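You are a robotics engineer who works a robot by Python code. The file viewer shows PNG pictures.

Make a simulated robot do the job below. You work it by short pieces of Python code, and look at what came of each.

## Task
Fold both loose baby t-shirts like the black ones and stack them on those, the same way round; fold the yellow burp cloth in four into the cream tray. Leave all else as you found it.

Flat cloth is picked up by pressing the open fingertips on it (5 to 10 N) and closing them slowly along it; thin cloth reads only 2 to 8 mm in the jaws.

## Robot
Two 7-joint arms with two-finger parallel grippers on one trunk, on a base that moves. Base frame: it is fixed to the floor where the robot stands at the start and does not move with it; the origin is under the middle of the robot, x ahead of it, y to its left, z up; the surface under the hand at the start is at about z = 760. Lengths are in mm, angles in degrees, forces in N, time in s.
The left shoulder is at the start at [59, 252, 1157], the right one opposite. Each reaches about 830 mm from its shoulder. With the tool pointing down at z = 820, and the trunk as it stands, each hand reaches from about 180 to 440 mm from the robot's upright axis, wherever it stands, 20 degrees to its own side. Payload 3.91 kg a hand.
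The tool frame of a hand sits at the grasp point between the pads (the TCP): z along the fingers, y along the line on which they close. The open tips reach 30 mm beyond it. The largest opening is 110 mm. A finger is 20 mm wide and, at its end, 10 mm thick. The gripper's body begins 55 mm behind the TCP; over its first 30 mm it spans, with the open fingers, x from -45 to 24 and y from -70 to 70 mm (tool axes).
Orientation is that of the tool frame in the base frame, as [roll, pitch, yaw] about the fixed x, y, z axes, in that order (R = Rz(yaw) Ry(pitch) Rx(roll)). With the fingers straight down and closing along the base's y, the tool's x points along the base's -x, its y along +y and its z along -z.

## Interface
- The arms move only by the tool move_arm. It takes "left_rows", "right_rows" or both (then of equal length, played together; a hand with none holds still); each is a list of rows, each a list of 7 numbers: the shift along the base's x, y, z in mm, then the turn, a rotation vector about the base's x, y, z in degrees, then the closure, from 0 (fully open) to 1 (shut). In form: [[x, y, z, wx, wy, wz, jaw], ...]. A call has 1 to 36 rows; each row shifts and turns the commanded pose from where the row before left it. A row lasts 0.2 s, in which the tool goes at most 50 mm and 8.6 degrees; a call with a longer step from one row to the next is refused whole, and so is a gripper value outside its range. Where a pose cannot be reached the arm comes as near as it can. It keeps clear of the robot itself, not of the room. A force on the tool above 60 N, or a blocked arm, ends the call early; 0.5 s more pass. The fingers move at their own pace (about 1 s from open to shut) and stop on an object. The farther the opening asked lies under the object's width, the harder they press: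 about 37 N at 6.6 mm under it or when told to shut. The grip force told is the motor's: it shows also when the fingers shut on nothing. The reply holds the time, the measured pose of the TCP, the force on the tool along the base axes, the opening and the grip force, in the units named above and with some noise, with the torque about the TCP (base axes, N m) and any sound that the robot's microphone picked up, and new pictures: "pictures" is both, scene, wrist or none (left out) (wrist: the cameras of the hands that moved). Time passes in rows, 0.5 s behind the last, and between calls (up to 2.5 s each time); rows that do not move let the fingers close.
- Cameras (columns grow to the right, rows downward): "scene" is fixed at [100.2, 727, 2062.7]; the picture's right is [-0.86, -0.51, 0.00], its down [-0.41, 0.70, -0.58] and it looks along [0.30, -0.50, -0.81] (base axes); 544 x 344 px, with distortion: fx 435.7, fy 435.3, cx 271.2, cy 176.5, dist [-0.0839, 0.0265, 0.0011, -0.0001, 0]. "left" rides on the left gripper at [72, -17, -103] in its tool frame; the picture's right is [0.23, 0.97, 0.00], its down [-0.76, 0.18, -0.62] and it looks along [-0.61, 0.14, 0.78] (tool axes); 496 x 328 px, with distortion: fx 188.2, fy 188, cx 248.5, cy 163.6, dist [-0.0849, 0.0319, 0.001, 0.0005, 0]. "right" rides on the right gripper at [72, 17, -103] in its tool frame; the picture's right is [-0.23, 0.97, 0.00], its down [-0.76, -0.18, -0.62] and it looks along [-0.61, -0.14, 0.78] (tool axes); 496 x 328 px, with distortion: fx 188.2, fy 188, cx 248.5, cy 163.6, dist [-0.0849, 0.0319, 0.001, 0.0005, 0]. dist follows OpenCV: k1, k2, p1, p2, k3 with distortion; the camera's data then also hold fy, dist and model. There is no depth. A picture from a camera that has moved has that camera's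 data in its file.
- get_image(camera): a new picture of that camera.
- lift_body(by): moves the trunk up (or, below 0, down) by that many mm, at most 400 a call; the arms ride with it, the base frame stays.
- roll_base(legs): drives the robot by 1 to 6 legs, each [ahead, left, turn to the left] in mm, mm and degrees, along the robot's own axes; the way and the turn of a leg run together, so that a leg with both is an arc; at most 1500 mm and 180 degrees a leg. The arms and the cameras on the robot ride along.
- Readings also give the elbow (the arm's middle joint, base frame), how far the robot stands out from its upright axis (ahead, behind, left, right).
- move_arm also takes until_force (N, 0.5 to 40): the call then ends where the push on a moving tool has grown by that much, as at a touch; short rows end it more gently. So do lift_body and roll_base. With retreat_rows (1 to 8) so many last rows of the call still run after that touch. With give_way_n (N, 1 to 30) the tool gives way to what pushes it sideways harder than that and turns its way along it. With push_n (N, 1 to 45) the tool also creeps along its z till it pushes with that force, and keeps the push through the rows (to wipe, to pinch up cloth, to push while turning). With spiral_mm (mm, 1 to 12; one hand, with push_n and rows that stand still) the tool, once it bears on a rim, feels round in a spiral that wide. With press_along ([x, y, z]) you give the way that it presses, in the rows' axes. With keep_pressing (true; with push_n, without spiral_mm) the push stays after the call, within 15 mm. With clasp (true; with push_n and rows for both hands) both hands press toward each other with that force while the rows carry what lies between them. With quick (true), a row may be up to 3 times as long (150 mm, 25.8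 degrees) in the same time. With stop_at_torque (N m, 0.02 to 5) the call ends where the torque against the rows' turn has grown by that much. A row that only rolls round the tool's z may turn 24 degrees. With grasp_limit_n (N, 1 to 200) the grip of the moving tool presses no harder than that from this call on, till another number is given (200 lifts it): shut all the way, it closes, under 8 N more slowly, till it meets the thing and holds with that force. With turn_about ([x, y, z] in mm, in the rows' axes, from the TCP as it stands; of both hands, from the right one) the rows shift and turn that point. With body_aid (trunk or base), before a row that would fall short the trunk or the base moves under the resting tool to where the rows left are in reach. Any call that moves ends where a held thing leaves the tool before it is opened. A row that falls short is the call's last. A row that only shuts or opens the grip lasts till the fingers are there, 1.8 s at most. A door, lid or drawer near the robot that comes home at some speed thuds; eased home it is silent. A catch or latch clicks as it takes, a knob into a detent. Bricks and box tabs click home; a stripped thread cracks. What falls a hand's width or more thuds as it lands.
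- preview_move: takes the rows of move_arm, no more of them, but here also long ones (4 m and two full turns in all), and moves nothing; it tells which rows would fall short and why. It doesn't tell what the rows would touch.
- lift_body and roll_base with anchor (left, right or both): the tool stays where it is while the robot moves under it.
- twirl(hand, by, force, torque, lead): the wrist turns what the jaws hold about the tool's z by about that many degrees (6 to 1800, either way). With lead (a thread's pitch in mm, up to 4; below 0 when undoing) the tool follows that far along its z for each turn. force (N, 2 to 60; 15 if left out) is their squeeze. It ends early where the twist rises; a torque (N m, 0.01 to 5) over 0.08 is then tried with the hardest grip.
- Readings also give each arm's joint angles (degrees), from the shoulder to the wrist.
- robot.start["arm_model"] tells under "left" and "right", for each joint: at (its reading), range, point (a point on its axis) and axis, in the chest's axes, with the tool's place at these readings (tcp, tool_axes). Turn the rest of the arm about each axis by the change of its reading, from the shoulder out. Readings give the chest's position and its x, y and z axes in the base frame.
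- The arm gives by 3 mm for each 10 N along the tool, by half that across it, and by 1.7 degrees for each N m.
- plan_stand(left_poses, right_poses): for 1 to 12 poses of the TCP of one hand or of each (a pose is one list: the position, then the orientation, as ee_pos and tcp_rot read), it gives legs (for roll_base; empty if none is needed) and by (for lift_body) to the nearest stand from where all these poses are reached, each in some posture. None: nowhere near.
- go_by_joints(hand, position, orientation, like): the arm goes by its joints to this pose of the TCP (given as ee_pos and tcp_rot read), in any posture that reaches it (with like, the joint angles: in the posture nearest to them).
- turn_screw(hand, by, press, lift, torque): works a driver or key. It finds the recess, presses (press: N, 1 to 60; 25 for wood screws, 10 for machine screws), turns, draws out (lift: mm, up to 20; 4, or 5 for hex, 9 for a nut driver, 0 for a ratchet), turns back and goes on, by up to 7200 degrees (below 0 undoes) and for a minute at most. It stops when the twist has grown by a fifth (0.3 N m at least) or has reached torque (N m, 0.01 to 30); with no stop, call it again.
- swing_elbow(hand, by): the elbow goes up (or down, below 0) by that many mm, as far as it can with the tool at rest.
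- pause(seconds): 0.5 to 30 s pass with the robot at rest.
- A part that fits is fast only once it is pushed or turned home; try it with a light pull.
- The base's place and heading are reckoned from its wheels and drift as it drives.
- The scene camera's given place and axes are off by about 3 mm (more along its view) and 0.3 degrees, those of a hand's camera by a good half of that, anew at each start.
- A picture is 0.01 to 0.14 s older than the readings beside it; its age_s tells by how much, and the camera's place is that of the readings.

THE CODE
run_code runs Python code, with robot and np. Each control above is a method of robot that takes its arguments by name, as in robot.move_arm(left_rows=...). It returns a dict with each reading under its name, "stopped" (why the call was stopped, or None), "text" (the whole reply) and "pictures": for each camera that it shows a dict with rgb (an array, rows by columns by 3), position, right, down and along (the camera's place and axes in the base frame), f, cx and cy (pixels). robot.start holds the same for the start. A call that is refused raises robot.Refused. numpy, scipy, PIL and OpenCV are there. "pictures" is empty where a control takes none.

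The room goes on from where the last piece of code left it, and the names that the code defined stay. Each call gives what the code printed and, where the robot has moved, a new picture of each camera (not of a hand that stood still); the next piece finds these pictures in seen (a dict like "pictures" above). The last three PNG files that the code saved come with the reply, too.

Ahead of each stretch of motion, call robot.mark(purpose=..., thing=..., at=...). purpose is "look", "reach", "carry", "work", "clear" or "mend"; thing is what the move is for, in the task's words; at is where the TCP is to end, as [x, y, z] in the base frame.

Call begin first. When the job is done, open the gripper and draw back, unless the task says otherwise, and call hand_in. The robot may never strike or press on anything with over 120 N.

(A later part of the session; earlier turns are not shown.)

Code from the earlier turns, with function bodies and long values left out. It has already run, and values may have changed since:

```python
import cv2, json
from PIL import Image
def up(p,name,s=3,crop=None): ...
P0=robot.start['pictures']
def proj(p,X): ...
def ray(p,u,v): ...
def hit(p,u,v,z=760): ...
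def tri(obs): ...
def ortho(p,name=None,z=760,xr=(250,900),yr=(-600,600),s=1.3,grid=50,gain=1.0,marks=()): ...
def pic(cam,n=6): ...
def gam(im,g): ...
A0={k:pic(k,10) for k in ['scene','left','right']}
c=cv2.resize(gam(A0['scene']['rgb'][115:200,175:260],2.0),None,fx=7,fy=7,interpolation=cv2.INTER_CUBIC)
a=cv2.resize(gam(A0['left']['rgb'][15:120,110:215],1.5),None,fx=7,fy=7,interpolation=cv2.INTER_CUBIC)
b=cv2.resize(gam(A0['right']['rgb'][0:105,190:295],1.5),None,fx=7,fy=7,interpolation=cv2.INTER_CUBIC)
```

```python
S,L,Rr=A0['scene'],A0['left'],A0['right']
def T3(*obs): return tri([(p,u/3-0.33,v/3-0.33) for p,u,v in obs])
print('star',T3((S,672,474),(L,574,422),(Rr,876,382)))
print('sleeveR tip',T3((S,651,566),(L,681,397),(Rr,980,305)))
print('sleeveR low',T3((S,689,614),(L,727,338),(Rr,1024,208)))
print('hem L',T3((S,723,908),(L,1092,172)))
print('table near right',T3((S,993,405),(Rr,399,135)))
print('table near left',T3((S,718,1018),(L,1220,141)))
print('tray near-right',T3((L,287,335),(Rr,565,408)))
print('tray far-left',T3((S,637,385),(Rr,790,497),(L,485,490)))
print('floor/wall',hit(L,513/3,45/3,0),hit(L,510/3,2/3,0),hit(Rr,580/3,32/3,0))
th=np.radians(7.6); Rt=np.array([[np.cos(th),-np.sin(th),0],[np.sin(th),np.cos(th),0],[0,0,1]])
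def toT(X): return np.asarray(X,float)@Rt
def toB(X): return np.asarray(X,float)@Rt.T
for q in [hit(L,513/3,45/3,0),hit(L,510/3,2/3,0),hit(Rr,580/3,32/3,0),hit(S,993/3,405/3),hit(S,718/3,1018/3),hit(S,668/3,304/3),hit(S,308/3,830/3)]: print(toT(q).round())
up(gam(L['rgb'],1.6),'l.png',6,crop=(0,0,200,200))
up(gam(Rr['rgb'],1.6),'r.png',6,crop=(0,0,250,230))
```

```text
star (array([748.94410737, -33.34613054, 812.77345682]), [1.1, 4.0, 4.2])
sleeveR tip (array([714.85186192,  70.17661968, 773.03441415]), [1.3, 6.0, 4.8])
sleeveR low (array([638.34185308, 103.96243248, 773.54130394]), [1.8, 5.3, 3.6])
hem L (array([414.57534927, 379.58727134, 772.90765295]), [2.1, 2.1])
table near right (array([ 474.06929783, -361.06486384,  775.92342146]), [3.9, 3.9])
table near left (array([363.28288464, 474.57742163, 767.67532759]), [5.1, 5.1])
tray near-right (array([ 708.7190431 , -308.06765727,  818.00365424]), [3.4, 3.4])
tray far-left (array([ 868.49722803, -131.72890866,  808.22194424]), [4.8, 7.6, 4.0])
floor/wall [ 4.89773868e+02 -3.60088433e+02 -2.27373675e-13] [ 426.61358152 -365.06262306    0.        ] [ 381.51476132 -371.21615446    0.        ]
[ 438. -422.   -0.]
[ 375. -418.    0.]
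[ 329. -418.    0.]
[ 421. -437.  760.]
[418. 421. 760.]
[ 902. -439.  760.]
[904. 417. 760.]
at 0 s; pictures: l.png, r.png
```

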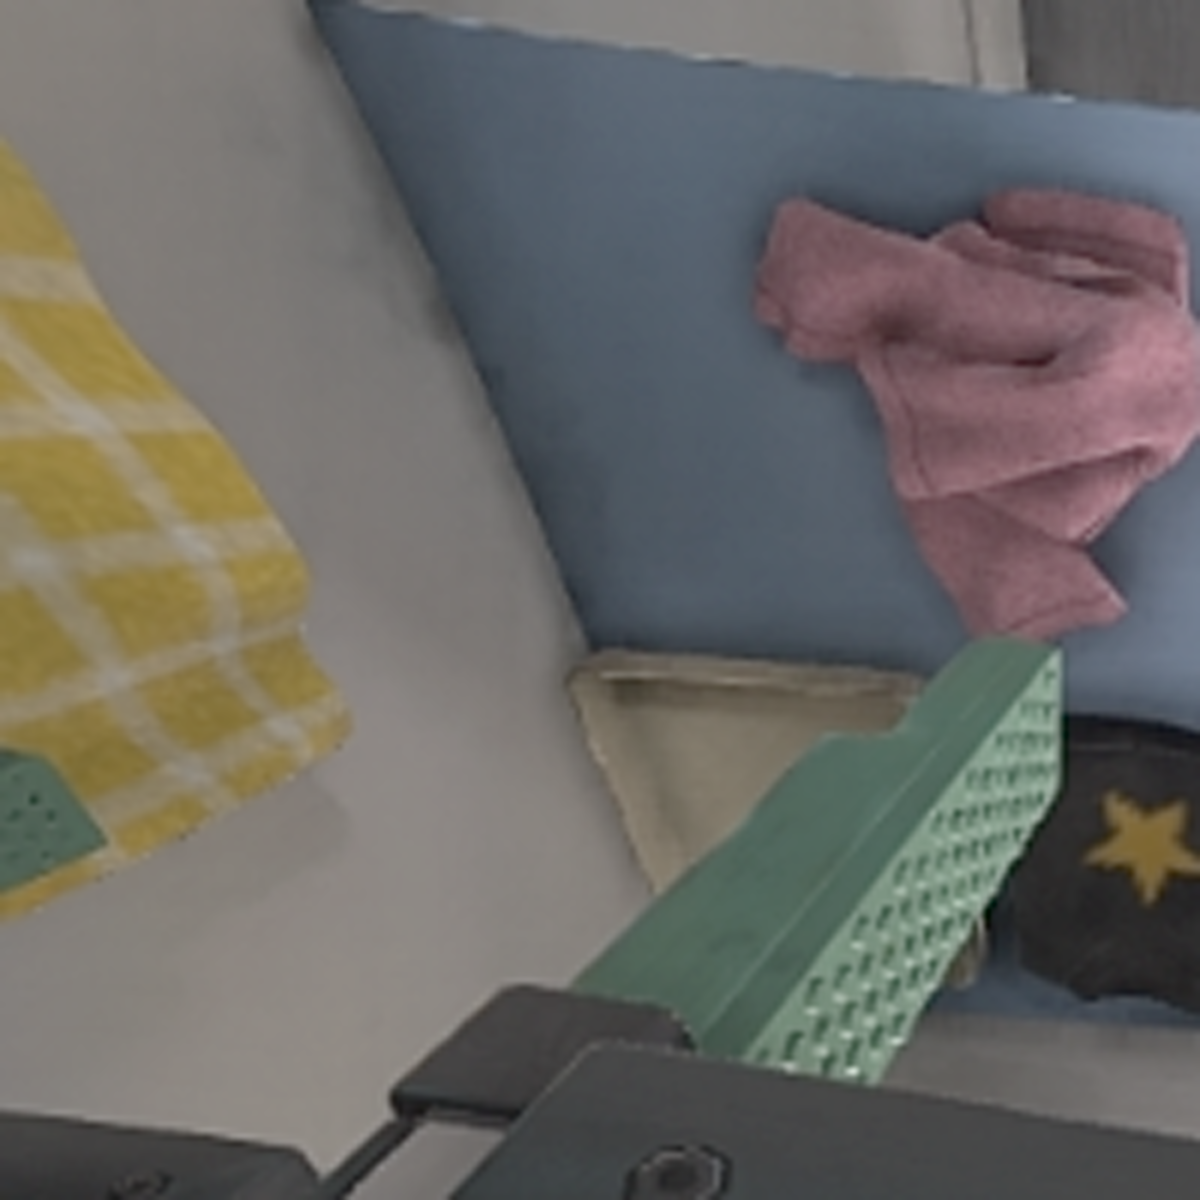

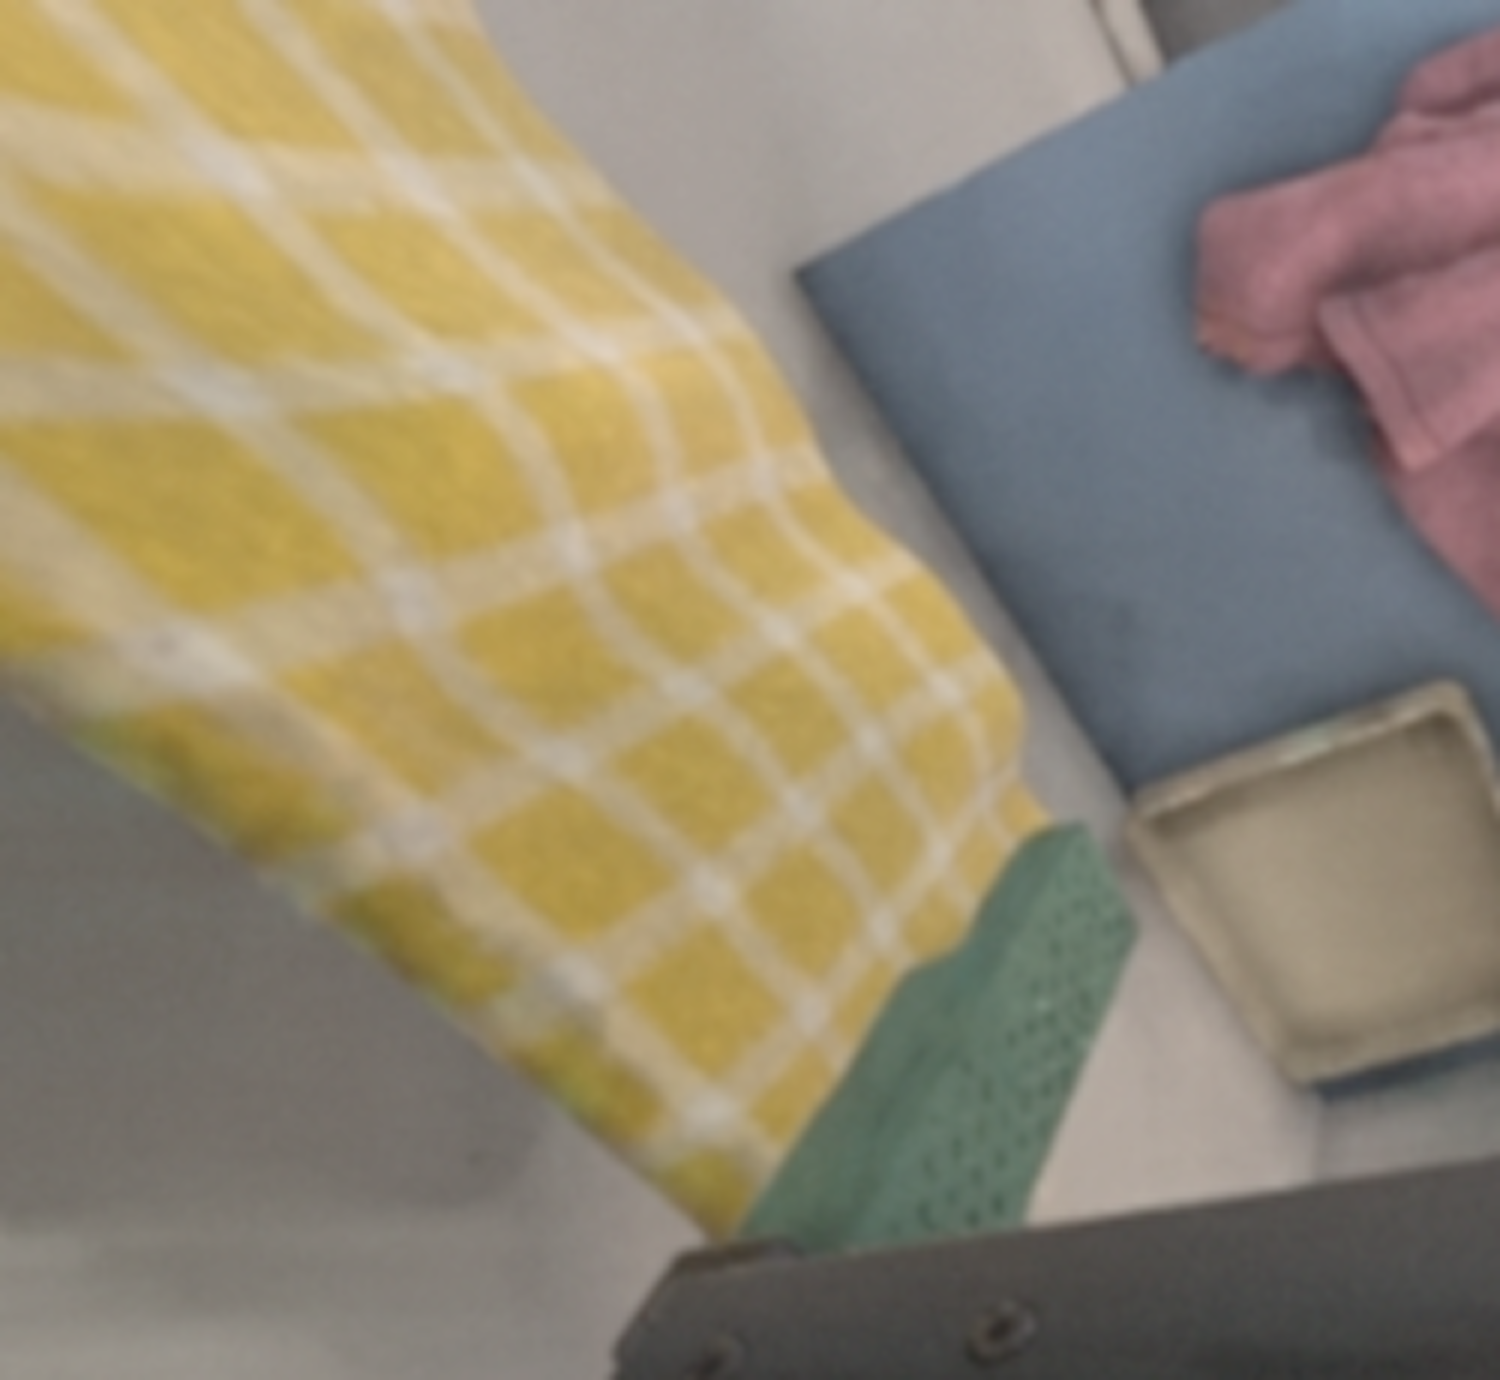

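```python
def T6(*obs): return tri([(p,u/6-0.42,v/6-0.42) for p,u,v in obs])
for o in [((L,300,625),(Rr,1020,775)),((L,205,545),(Rr,855,585)),((L,205,545),(Rr,950,695)),((L,85,418),(Rr,855,585)),((L,85,418),(Rr,765,478)),((L,232,645),(Rr,950,695)),((L,232,645),(Rr,985,790))]:
    X,e=T6(*o); print(toT(X).round(),e, proj(S,X).round(1))
# top line of cloth in right cam and scene
def plane(p,a,b):
    o,d1=ray(p,*a);_,d2=ray(p,*b);n=np.cross(d1,d2);return n/np.linalg.norm(n),o
n1,o1=plane(Rr,(0,690/6),(735/6,1240/6))
for uv in [(200+640/6,405/6),(200+860/6,468/6),(200+585/6,392/6)]:
    o,d=ray(S,*uv); t=((o1-o)@n1)/(d@n1); print('top',toT(o+t*d).round())
print(toT(robot.start['right_elbow']),toT(robot.start['right_ee_pos']),toT(robot.start['left_ee_pos']))
```

```text
[ 564. -318. 1003.] [1.5, 1.5] [288.4 100. ]
[ 512. -282. 1057.] [14.3, 14.3] [299.4  99.8]
[ 535. -310. 1022.] [1.8, 1.8] [295.6 100. ]
[ 505. -309. 1028.] [1.5, 1.5] [303.8 101.1]
[ 489. -284. 1059.] [11.7, 11.7] [306.4 100.8]
[ 534. -278. 1064.] [11.5, 11.5] [293.   97.3]
[ 557. -311. 1030.] [3.3, 3.3] [289.7  96.3]
top [ 531. -393. 1100.]
top [ 397. -365. 1123.]
top [ 563. -392. 1100.]
[ 307.76149239 -370.05414983 1295.        ] [ 549.84978421 -185.85377263 1153.        ] [ 493.64705332   25.03191451 1207.7       ]
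at 0 s; pictures: none, as the robot has not moved
```

```python
def elev(p,l=-315,ar=(250,700),zr=(900,1300),s=1.3,gain=1.4):
    As=np.arange(ar[1],ar[0],-1/s); zs=np.arange(zr[1],zr[0],-1/s)
    A,Z=np.meshgrid(As,zs)
    uv=proj(p,toB(np.stack([A,np.full_like(A,l),Z],-1))).astype(np.float32)
    im=gam(cv2.remap(np.ascontiguousarray(p['rgb']),uv[...,0],uv[...,1],cv2.INTER_CUBIC),gain)
    ov=im.copy()
    for z in range(zr[0],zr[1],50):
        r=int((zr[1]-z)*s); cv2.line(ov,(0,r),(im.shape[1],r),(0,255,0),1)
    for a in range(ar[0],ar[1],50):
        c=int((ar[1]-a)*s); cv2.line(ov,(c,0),(c,im.shape[0]),(0,255,0),1)
    im=cv2.addWeighted(im,.75,ov,.25,0)
    for z in range(zr[0],zr[1],50): cv2.putText(im,str(z),(2,int((zr[1]-z)*s)-2),0,0.42,(255,0,0),1,cv2.LINE_AA)
    for a in range(ar[0],ar[1],50): cv2.putText(im,str(a),(int((ar[1]-a)*s)+2,12),0,0.42,(255,0,0),1,cv2.LINE_AA)
    return im
Image.fromarray(np.hstack([elev(p) for p in (S,L,Rr)])).save('el.png')
def tortho(p,name=None,z=770,ar=(380,950),lr=(-480,480),s=1.6,grid=50,gain=1.3,marks=()):
    q=dict(p)
    for k in ('position','right','down','along'): q[k]=toT(p[k])
    return ortho(q,name,z,ar,lr,s,grid,gain,marks)
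tortho(L,'tl.png'); tortho(S,'ts.png');
```

```text
at 0 s; pictures: el.png, tl.png, ts.png
```

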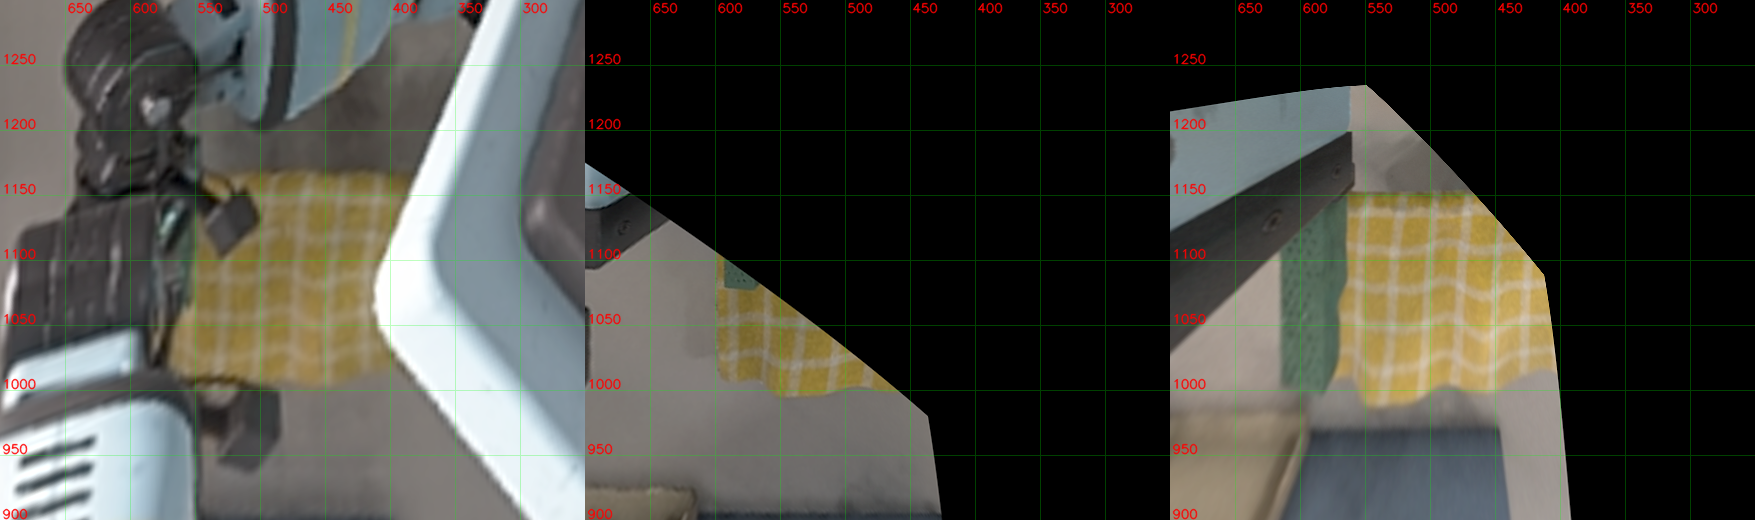

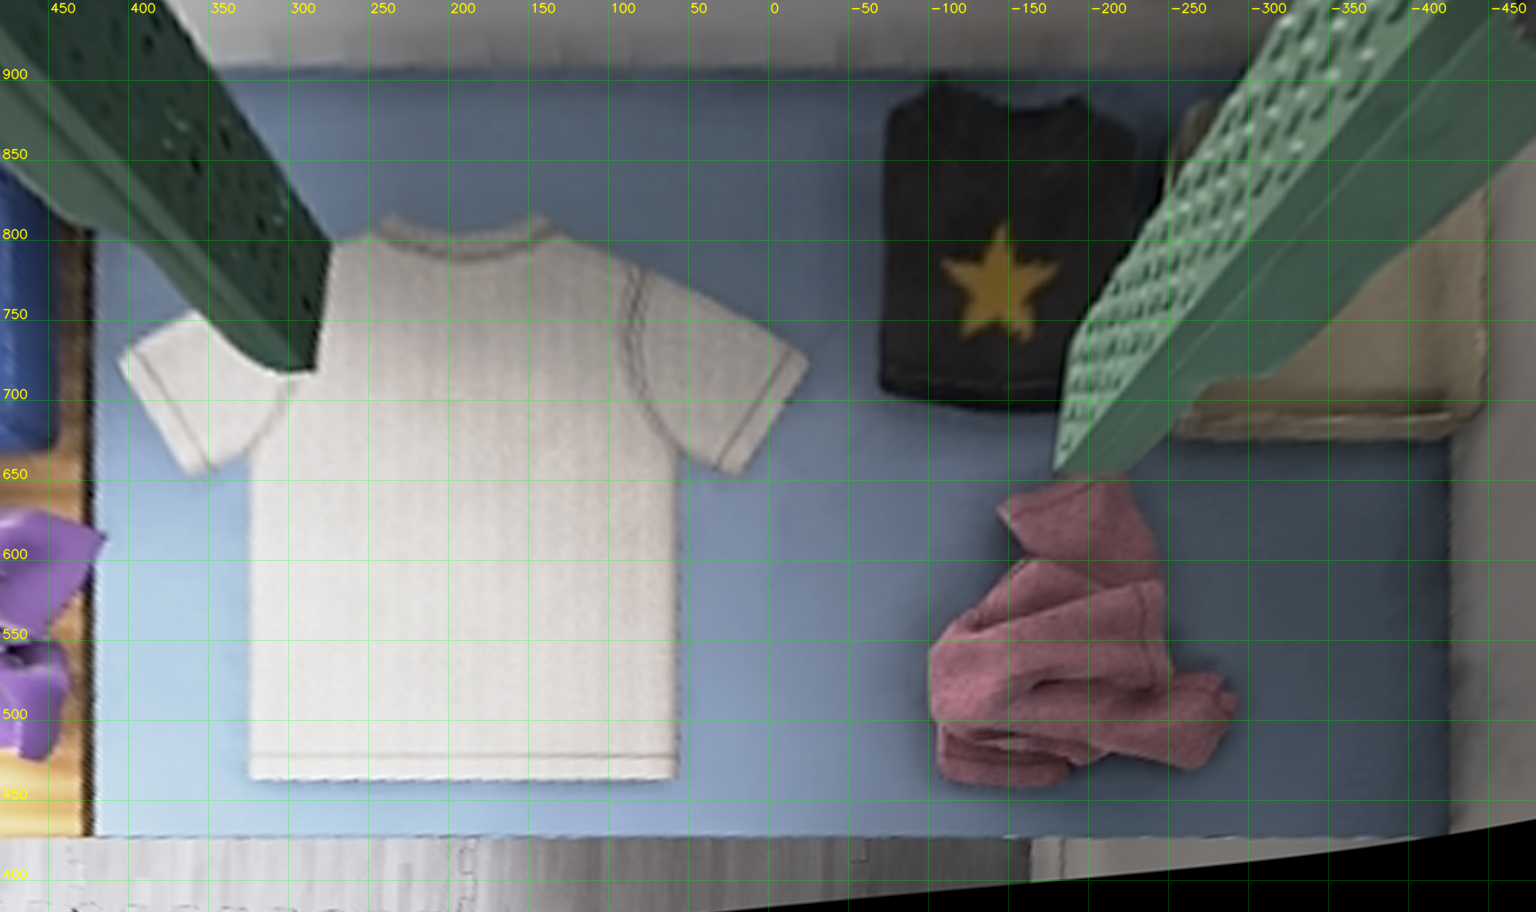

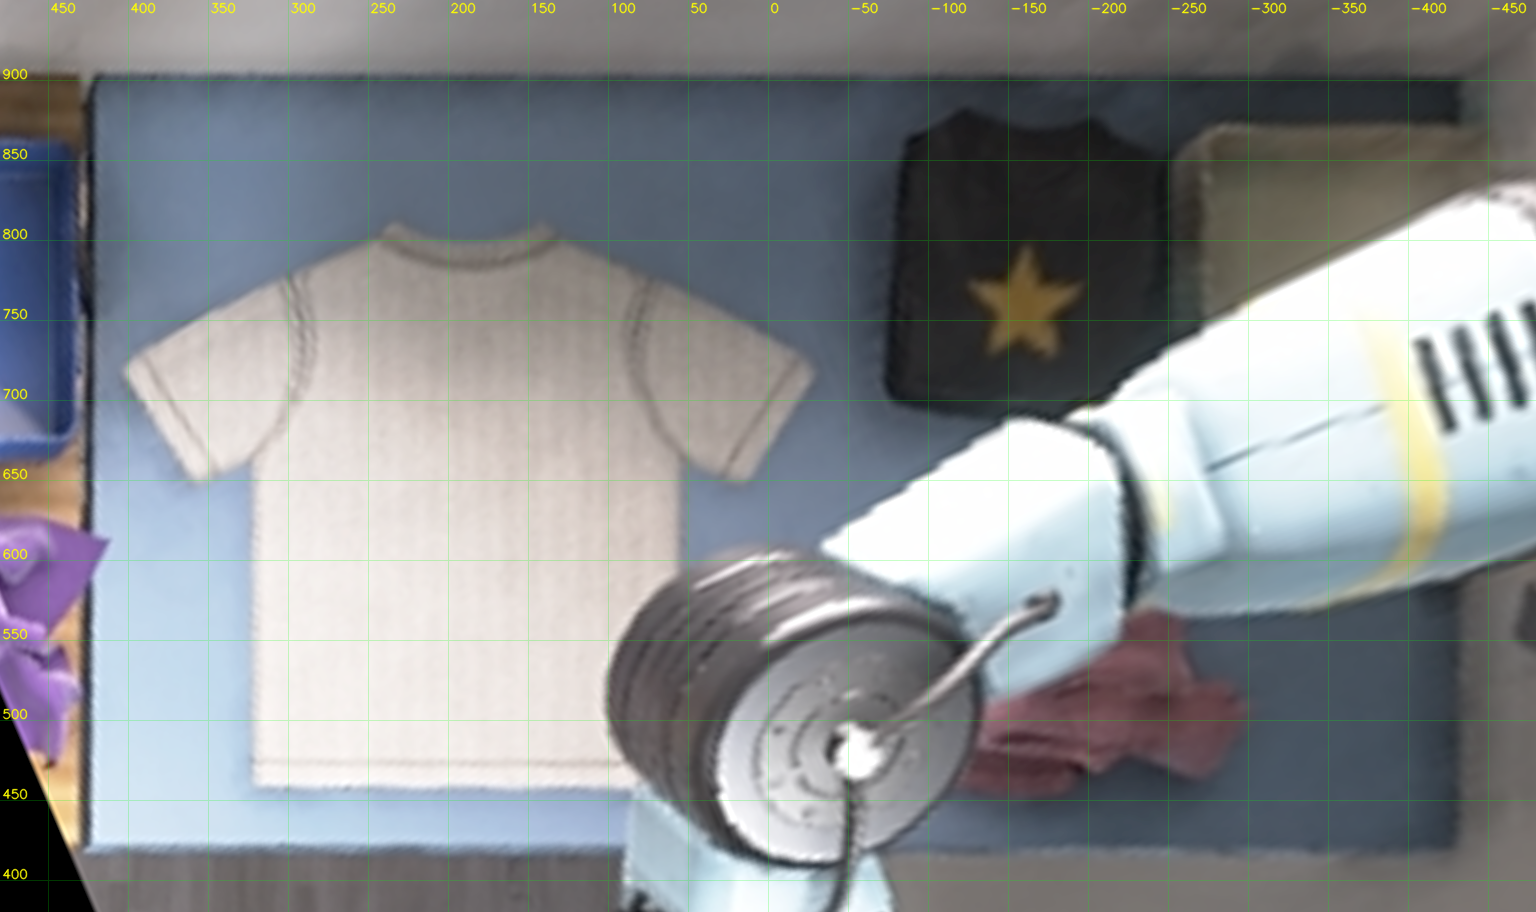

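```python
from scipy.spatial.transform import Rotation as Rot
def lineL(obs):
    A=[];b=[]
    for p,u,v in obs:
        o,d=ray(p,u,v);o=toT(o);d=toT(d)
        n=np.array([d[2],-d[0]]);n/=np.linalg.norm(n);A.append(n);b.append(n@o[[0,2]])
    return np.linalg.lstsq(np.array(A),np.array(b),rcond=None)[0]
up(gam(L['rgb'],0.7),'l.png',6,crop=(300,150,496,300))
up(gam(Rr['rgb'],0.8),'r.png',6,crop=(340,90,496,280))
up(S['rgb'],'s.png',5,crop=(0,100,240,344))
def pose(a,l,z,yaw=0,pitch=0):
    R=Rt@Rot.from_euler('z',yaw,degrees=True).as_matrix()@Rot.from_euler('y',-pitch,degrees=True).as_matrix()@np.diag([-1.,1,-1])
    return list(toB([a,l,z]))+list(Rot.from_matrix(R).as_euler('xyz',degrees=True))
print(pose(500,0,800))
print(robot.plan_stand(left_poses=[pose(760,330,795),pose(480,310,795),pose(850,-80,850)],right_poses=[pose(760,50,795),pose(480,70,795),pose(850,-180,850)]))
print(robot.plan_stand(left_poses=[pose(760,330,795),pose(480,310,795)],right_poses=[pose(760,50,795),pose(480,70,795)]))
```

```text
[np.float64(495.60777012577086), np.float64(66.12819512856122), np.float64(800.0), np.float64(-180.0), np.float64(0.0), np.float64(-172.4)]
{'stopped': None, 'text': 'legs: [[300.0, -75.0, 0.0], [0.0, 0.0, 15.0]]\nby: 0.0', 'legs': [[300.0, -75.0, 0.0], [0.0, 0.0, 15.0]], 'by': 0.0, 'pictures': {}}
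{'stopped': None, 'text': 'legs: [[225.0, 300.0, 0.0]]\nby: 0.0', 'legs': [[225.0, 300.0, 0.0]], 'by': 0.0, 'pictures': {}}
at 0 s; pictures: scene, l.png, r.png, s.png
```

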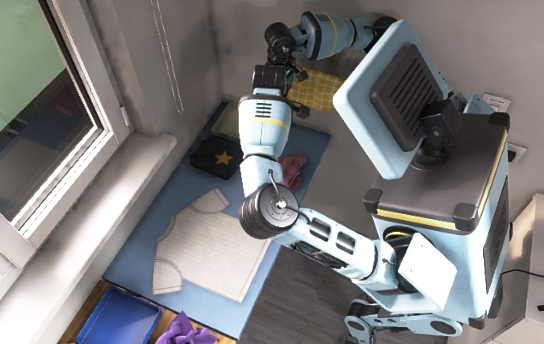

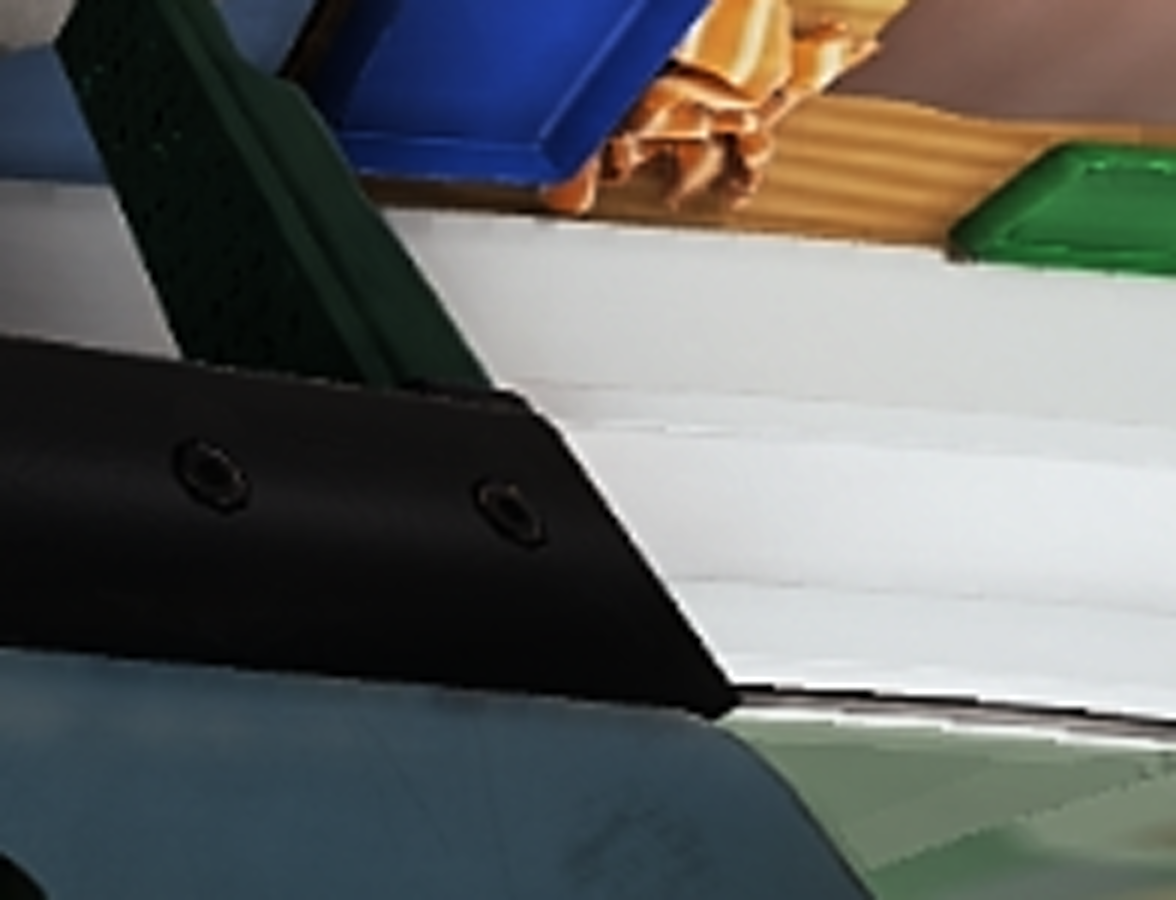

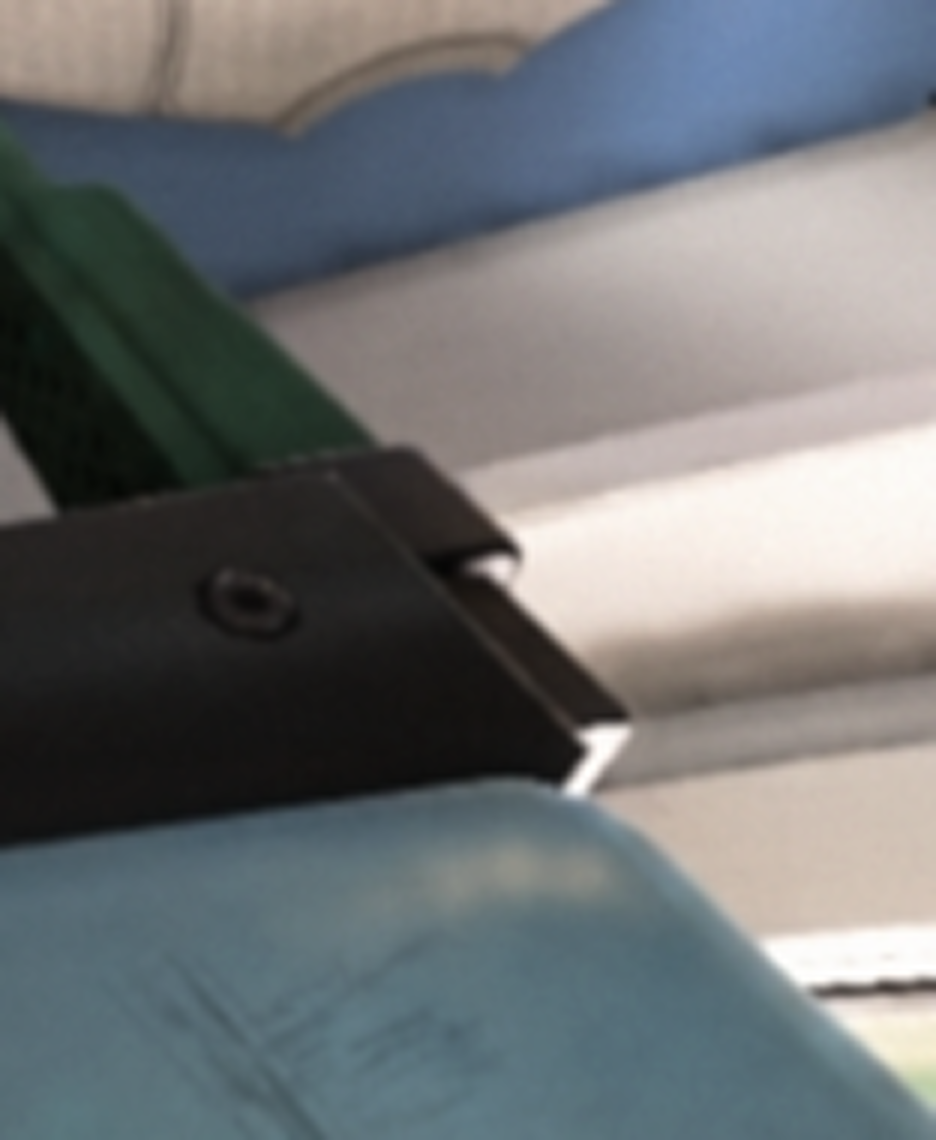

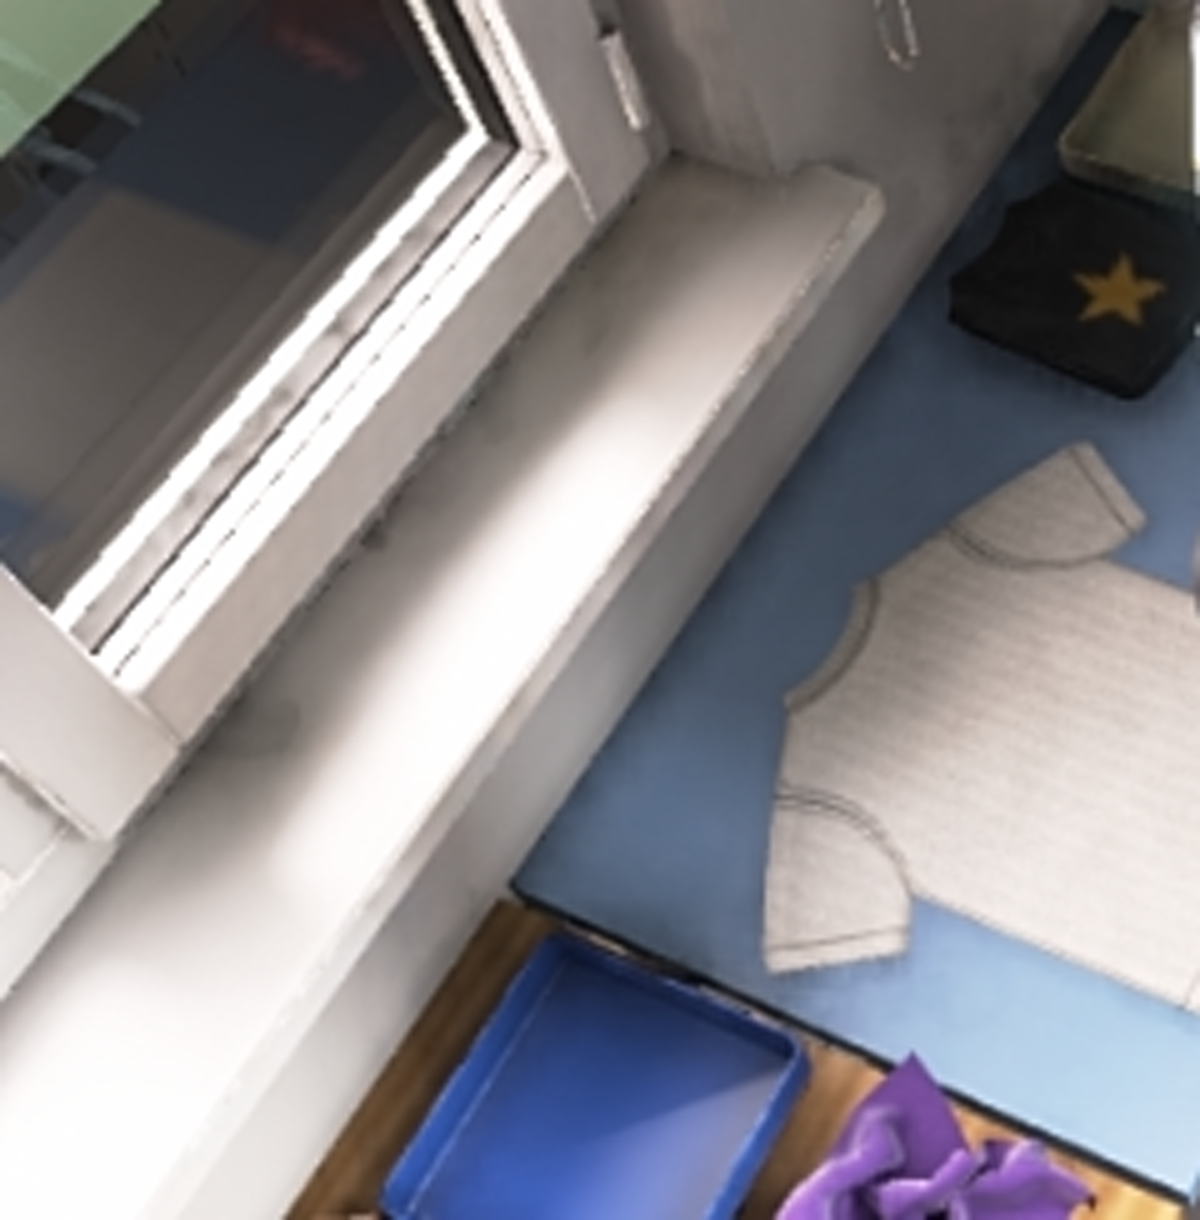

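```python
print('sill top edge',lineL([(S,640/5,100+510/5),(Rr,340+700/6,90+478/6),(L,300+900/6,150+450/6)]))
print('sill low edge',lineL([(S,660/5,100+512/5),(Rr,340+700/6,90+420/6),(L,300+900/6,150+407/6)]))
for z in (1000,1030,1060): print(z,toT(hit(S,875/5,100+190/5,z)).round(),toT(hit(S,825/5,100+165/5,z)).round())
AM=robot.start['arm_model']
def fk(h,q):
    m=AM[h]; T=np.eye(4); pts=[]
    for i in range(7):
        p=np.array(m['point'][i]);ax=np.array(m['axis'][i]);ax=ax/np.linalg.norm(ax)
        pts.append((T@np.r_[p,1])[:3])
        R=Rot.from_rotvec(ax*np.radians(q[i]-m['at'][i])).as_matrix()
        M=np.eye(4);M[:3,:3]=R;M[:3,3]=p-R@p;T=T@M
    return (T@np.r_[m['tcp'],1])[:3],T[:3,:3]@np.array(m['tool_axes']).T,np.array(pts)
C=np.array(robot.start['chest axes']).T;cp=np.array(robot.start['chest position'])
for h in ('left','right'):
    p,R,pts=fk(h,robot.start[h+'_joint angles']); print(cp+C@p,(C@R).round(2)); print((pts@C.T+cp).round())
# reach probe at this trunk
def rv(R): return Rot.from_matrix(R).as_rotvec(degrees=True)
st=robot.start
for x in (400,500,600,680,750):
    d=np.array([x,200,800])-st['left_ee_pos']
    print(x,robot.preview_move(left_rows=[list(d)+[0,0,0,0]])['text'])
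```

```text
sill top edge [848.14417603 988.57204753]
sill low edge [855.43028044 956.73058979]
1000 [ 839.  -19. 1000.] [ 880.  -25. 1000.]
1030 [ 821.    2. 1030.] [ 861.   -4. 1030.]
1060 [ 803.   22. 1060.] [ 842.   16. 1060.]
[ 485.94415577   90.10171539 1207.79928722] [[-1.   -0.01  0.  ]
 [-0.01  1.   -0.  ]
 [-0.   -0.   -1.  ]]
[[  59.  182. 1157.]
 [  59.  252. 1157.]
 [ 137.  289. 1206.]
 [ 332.  348. 1324.]
 [ 396.  275. 1357.]
 [ 485.   90. 1398.]
 [ 485.   90. 1343.]]
[ 569.55393199 -111.48459324 1153.0811126 ] [[-1.   -0.01 -0.  ]
 [-0.01  1.    0.  ]
 [ 0.    0.   -1.  ]]
[[  59. -182. 1157.]
 [  59. -252. 1157.]
 [ 144. -283. 1199.]
 [ 354. -326. 1295.]
 [ 437. -270. 1319.]
 [ 570. -111. 1343.]
 [ 570. -111. 1288.]]
400 every row is in reach
500 every row is in reach
600 every row is in reach
680 every row is in reach
750 left hand would fall short: row 1 (row 1: the arm is stretched; short by 107.0 mm and 0.0 degrees; the last pose is in reach with the trunk moved by -300.0 mm; with body_aid the robot looks for a place from which the rows are in reach)
at 0 s; pictures: scene
```

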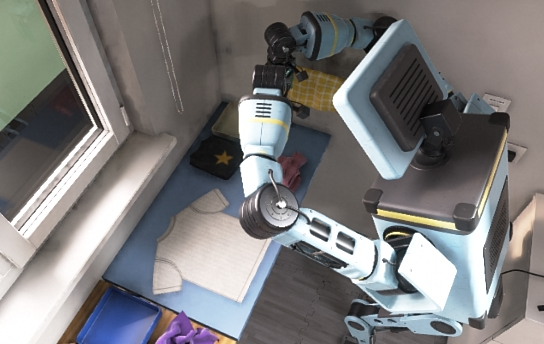

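```python
def hity(p,u,v,y):
    o,d=ray(p,u,v); return o+d*(y-o[1])/d[1]
for y in (60,100,140):
    print(y,[hity(S,u/3,v/3,y).round() for u,v in [(1065,972),(1335,985),(1035,965),(1040,1025)]])
up(gam(S['rgb'],1.5),'s.png',6,crop=(290,170,544,344))
```

```text
60 [array([ 78.,  60., 204.]), array([-191.,   60.,  589.]), array([120.,  60., 169.]), array([ 74.,  60., -69.])]
100 [array([ 79., 100., 315.]), array([-173.,  100.,  678.]), array([118., 100., 282.]), array([ 75., 100.,  59.])]
140 [array([ 80., 140., 427.]), array([-156.,  140.,  766.]), array([117., 140., 396.]), array([ 77., 140., 187.])]
at 0 s; pictures: s.png
```

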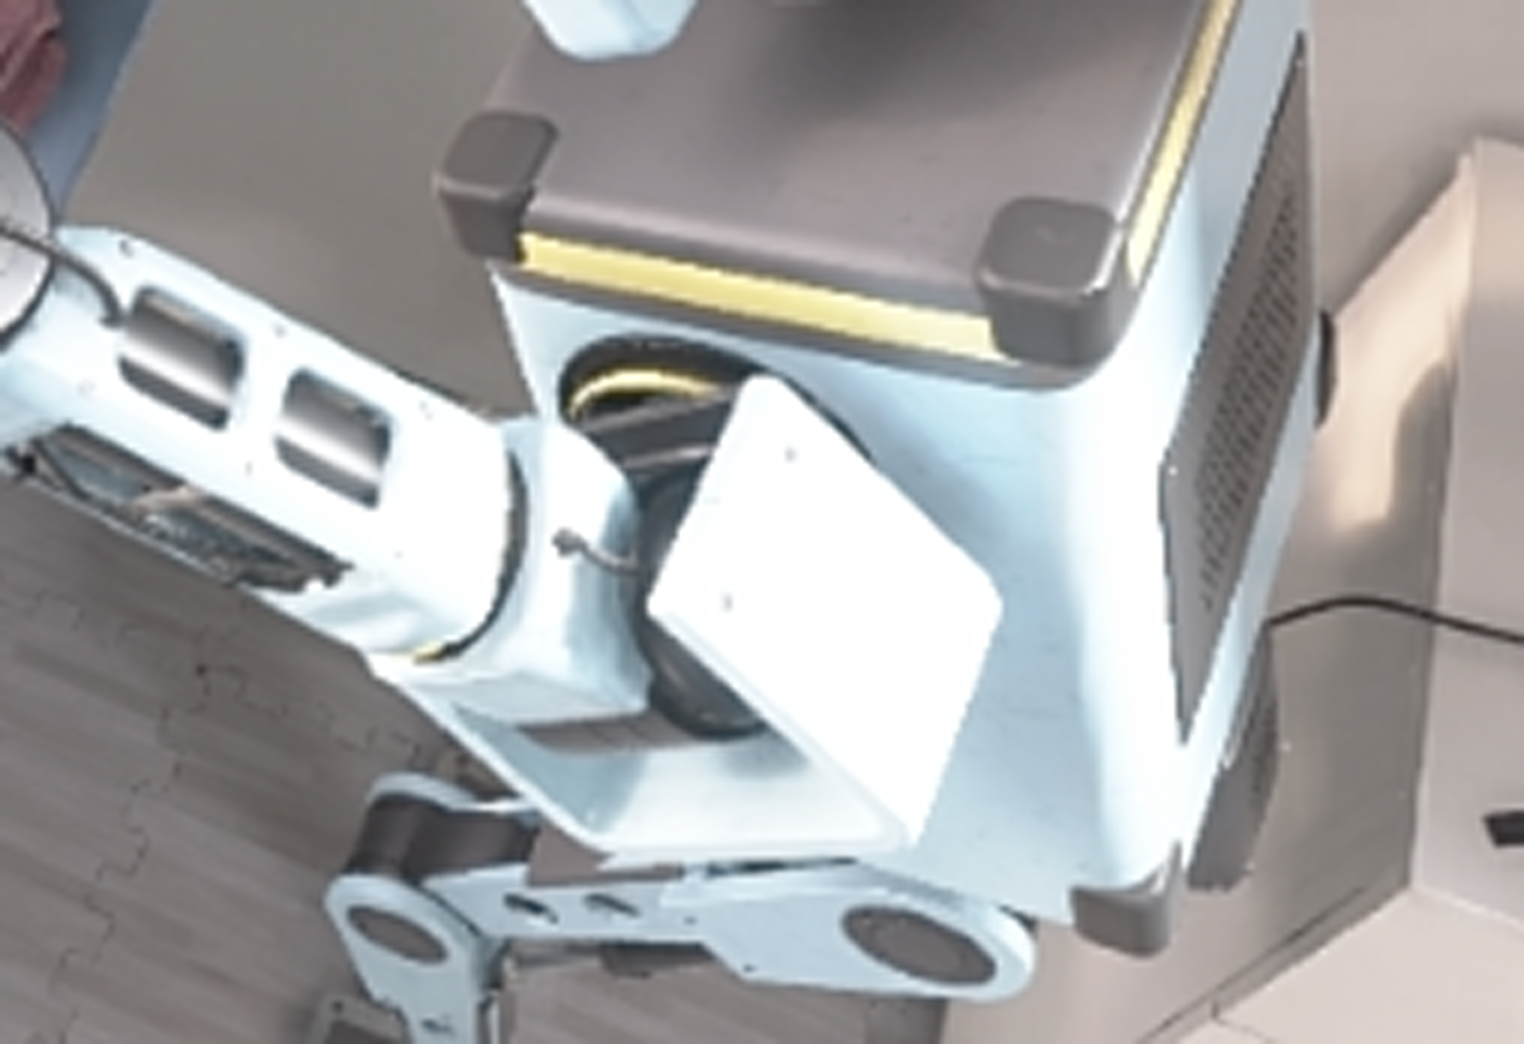

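```python
ST=dict(robot.start)
def upd(r):
    for k,v in r.items():
        if k not in('pictures',): ST[k]=v
    return r
def RT(h): return Rt.T@Rot.from_euler('xyz',ST[h+'_tcp_rot'],degrees=True).as_matrix()
def PT(h): return toT(ST[h+'_ee_pos'])
def show(r=None):
    if r is not None and r.get('stopped'): print('STOPPED',r['stopped'])
    for h in('left','right'):
        R=RT(h)
        print(h,'P',PT(h).round(1),'z',R[:,2].round(2),'y',R[:,1].round(2),'F',toT(ST[h+'_force']).round(1),'w',ST[h+'_grip_width'],'g',ST[h+'_gripper_force'],'elb',toT(ST[h+'_elbow']).round(),'q',np.round(ST[h+'_joint angles']))
    print('t',ST['time'],'base',ST['robot x, y, heading'],'chest',toT(ST['chest position']).round())
    if r is not None:
        for ln in r['text'].split('\n'):
            if not ln.startswith(('left_','right_','time','trunk','robot x','stands','chest')): print('  >',ln)
def mark(purpose,thing,at): robot.mark(purpose=purpose,thing=thing,at=[float(x) for x in toB(at)])
mark('reach','white baby t-shirt',[690,245,1207])
r=upd(robot.roll_base(legs=[[172,174,7.7]]))
show(r); print(r['text'])
```

```text
left P [ 666.2  259.8 1208.3] z [ 0.01  0.   -1.  ] y [-0.01  1.    0.  ] F [-0.1 -0.2  0.3] w 109.9 g 0.0 elb [ 511.  517. 1324.] q [ 146.   22.  -93.   84.  -62.  101. -115.]
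right P [ 751.9   59.2 1153.7] z [-0.  0. -1.] y [-0.01  1.    0.  ] F [-0.2 -0.3 -0.2] w 109.9 g 0.0 elb [ 539. -157. 1295.] q [ 141.   18. -101.   69.  -66.   97. -130.]
t 2.3 base [161.4, 191.4, 8.0] chest [ 222.  166. 1166.]
time: 2.3
left_ee_pos: [626.0, 345.6, 1208.3]
left_tcp_rot: [180.0, 0.3, -171.6]
left_force: [-0.1, -0.2, 0.3]
left_wrist_torque: [0.03, -0.01, -0.01]
left_grip_width: 109.9
left_gripper_force: 0.0
left_joint angles: [146.4, 21.8, -93.3, 84.1, -61.6, 101.1, -115.4]
left_elbow: [438.0, 580.0, 1323.8]
right_ee_pos: [737.5, 158.1, 1153.7]
right_tcp_rot: [179.9, -0.1, -171.6]
right_force: [-0.2, -0.3, -0.2]
right_wrist_torque: [0.04, -0.01, -0.01]
right_grip_width: 109.9
right_gripper_force: 0.0
right_joint angles: [140.8, 17.9, -100.9, 68.8, -65.9, 96.8, -130.4]
right_elbow: [554.9, -84.1, 1294.8]
trunk travel left (down, up): [-419.0, 95.0]
robot x, y, heading: [161.4, 191.4, 8.0]
stands out: [620.0, 280.0, 410.0, 400.0]
chest position: [197.7, 193.6, 1165.8]
chest axes: [[0.8994, 0.1289, -0.4177], [-0.1415, 0.9899, 0.0008], [0.4136, 0.0584, 0.9086]]
at 2 s; pictures: scene, right, left
```

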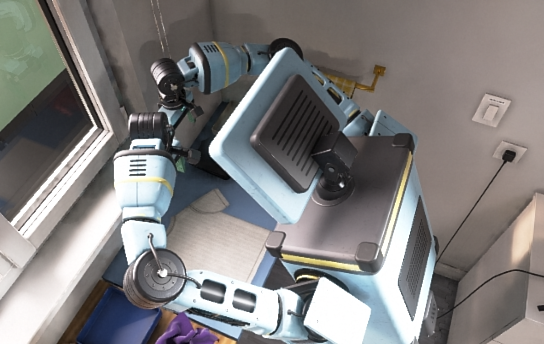

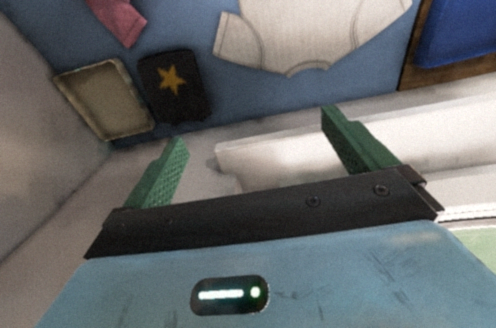

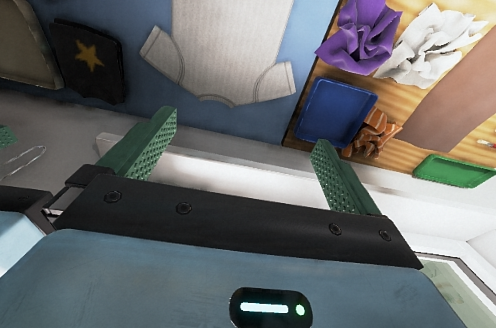

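```python
A1={k:pic(k,8) for k in ['scene','left','right']}
tortho(A1['left'],'tl.png'); tortho(A1['right'],'tr.png')
ims=[tortho(p,None,z=810,ar=(660,920),lr=(-260,-20),s=2.2,gain=2.2) for p in (A0['left'],A0['right'],A1['left'])]
ims2=[tortho(p,None,z=810,ar=(660,920),lr=(-260,-20),s=2.2,gain=2.2) for p in (A0['scene'],A1['right'],A1['right'])]
Image.fromarray(np.vstack([np.hstack(ims),np.hstack(ims2)])).save('stack.png')
```

```text
at 2 s; pictures: tl.png, tr.png, stack.png
```

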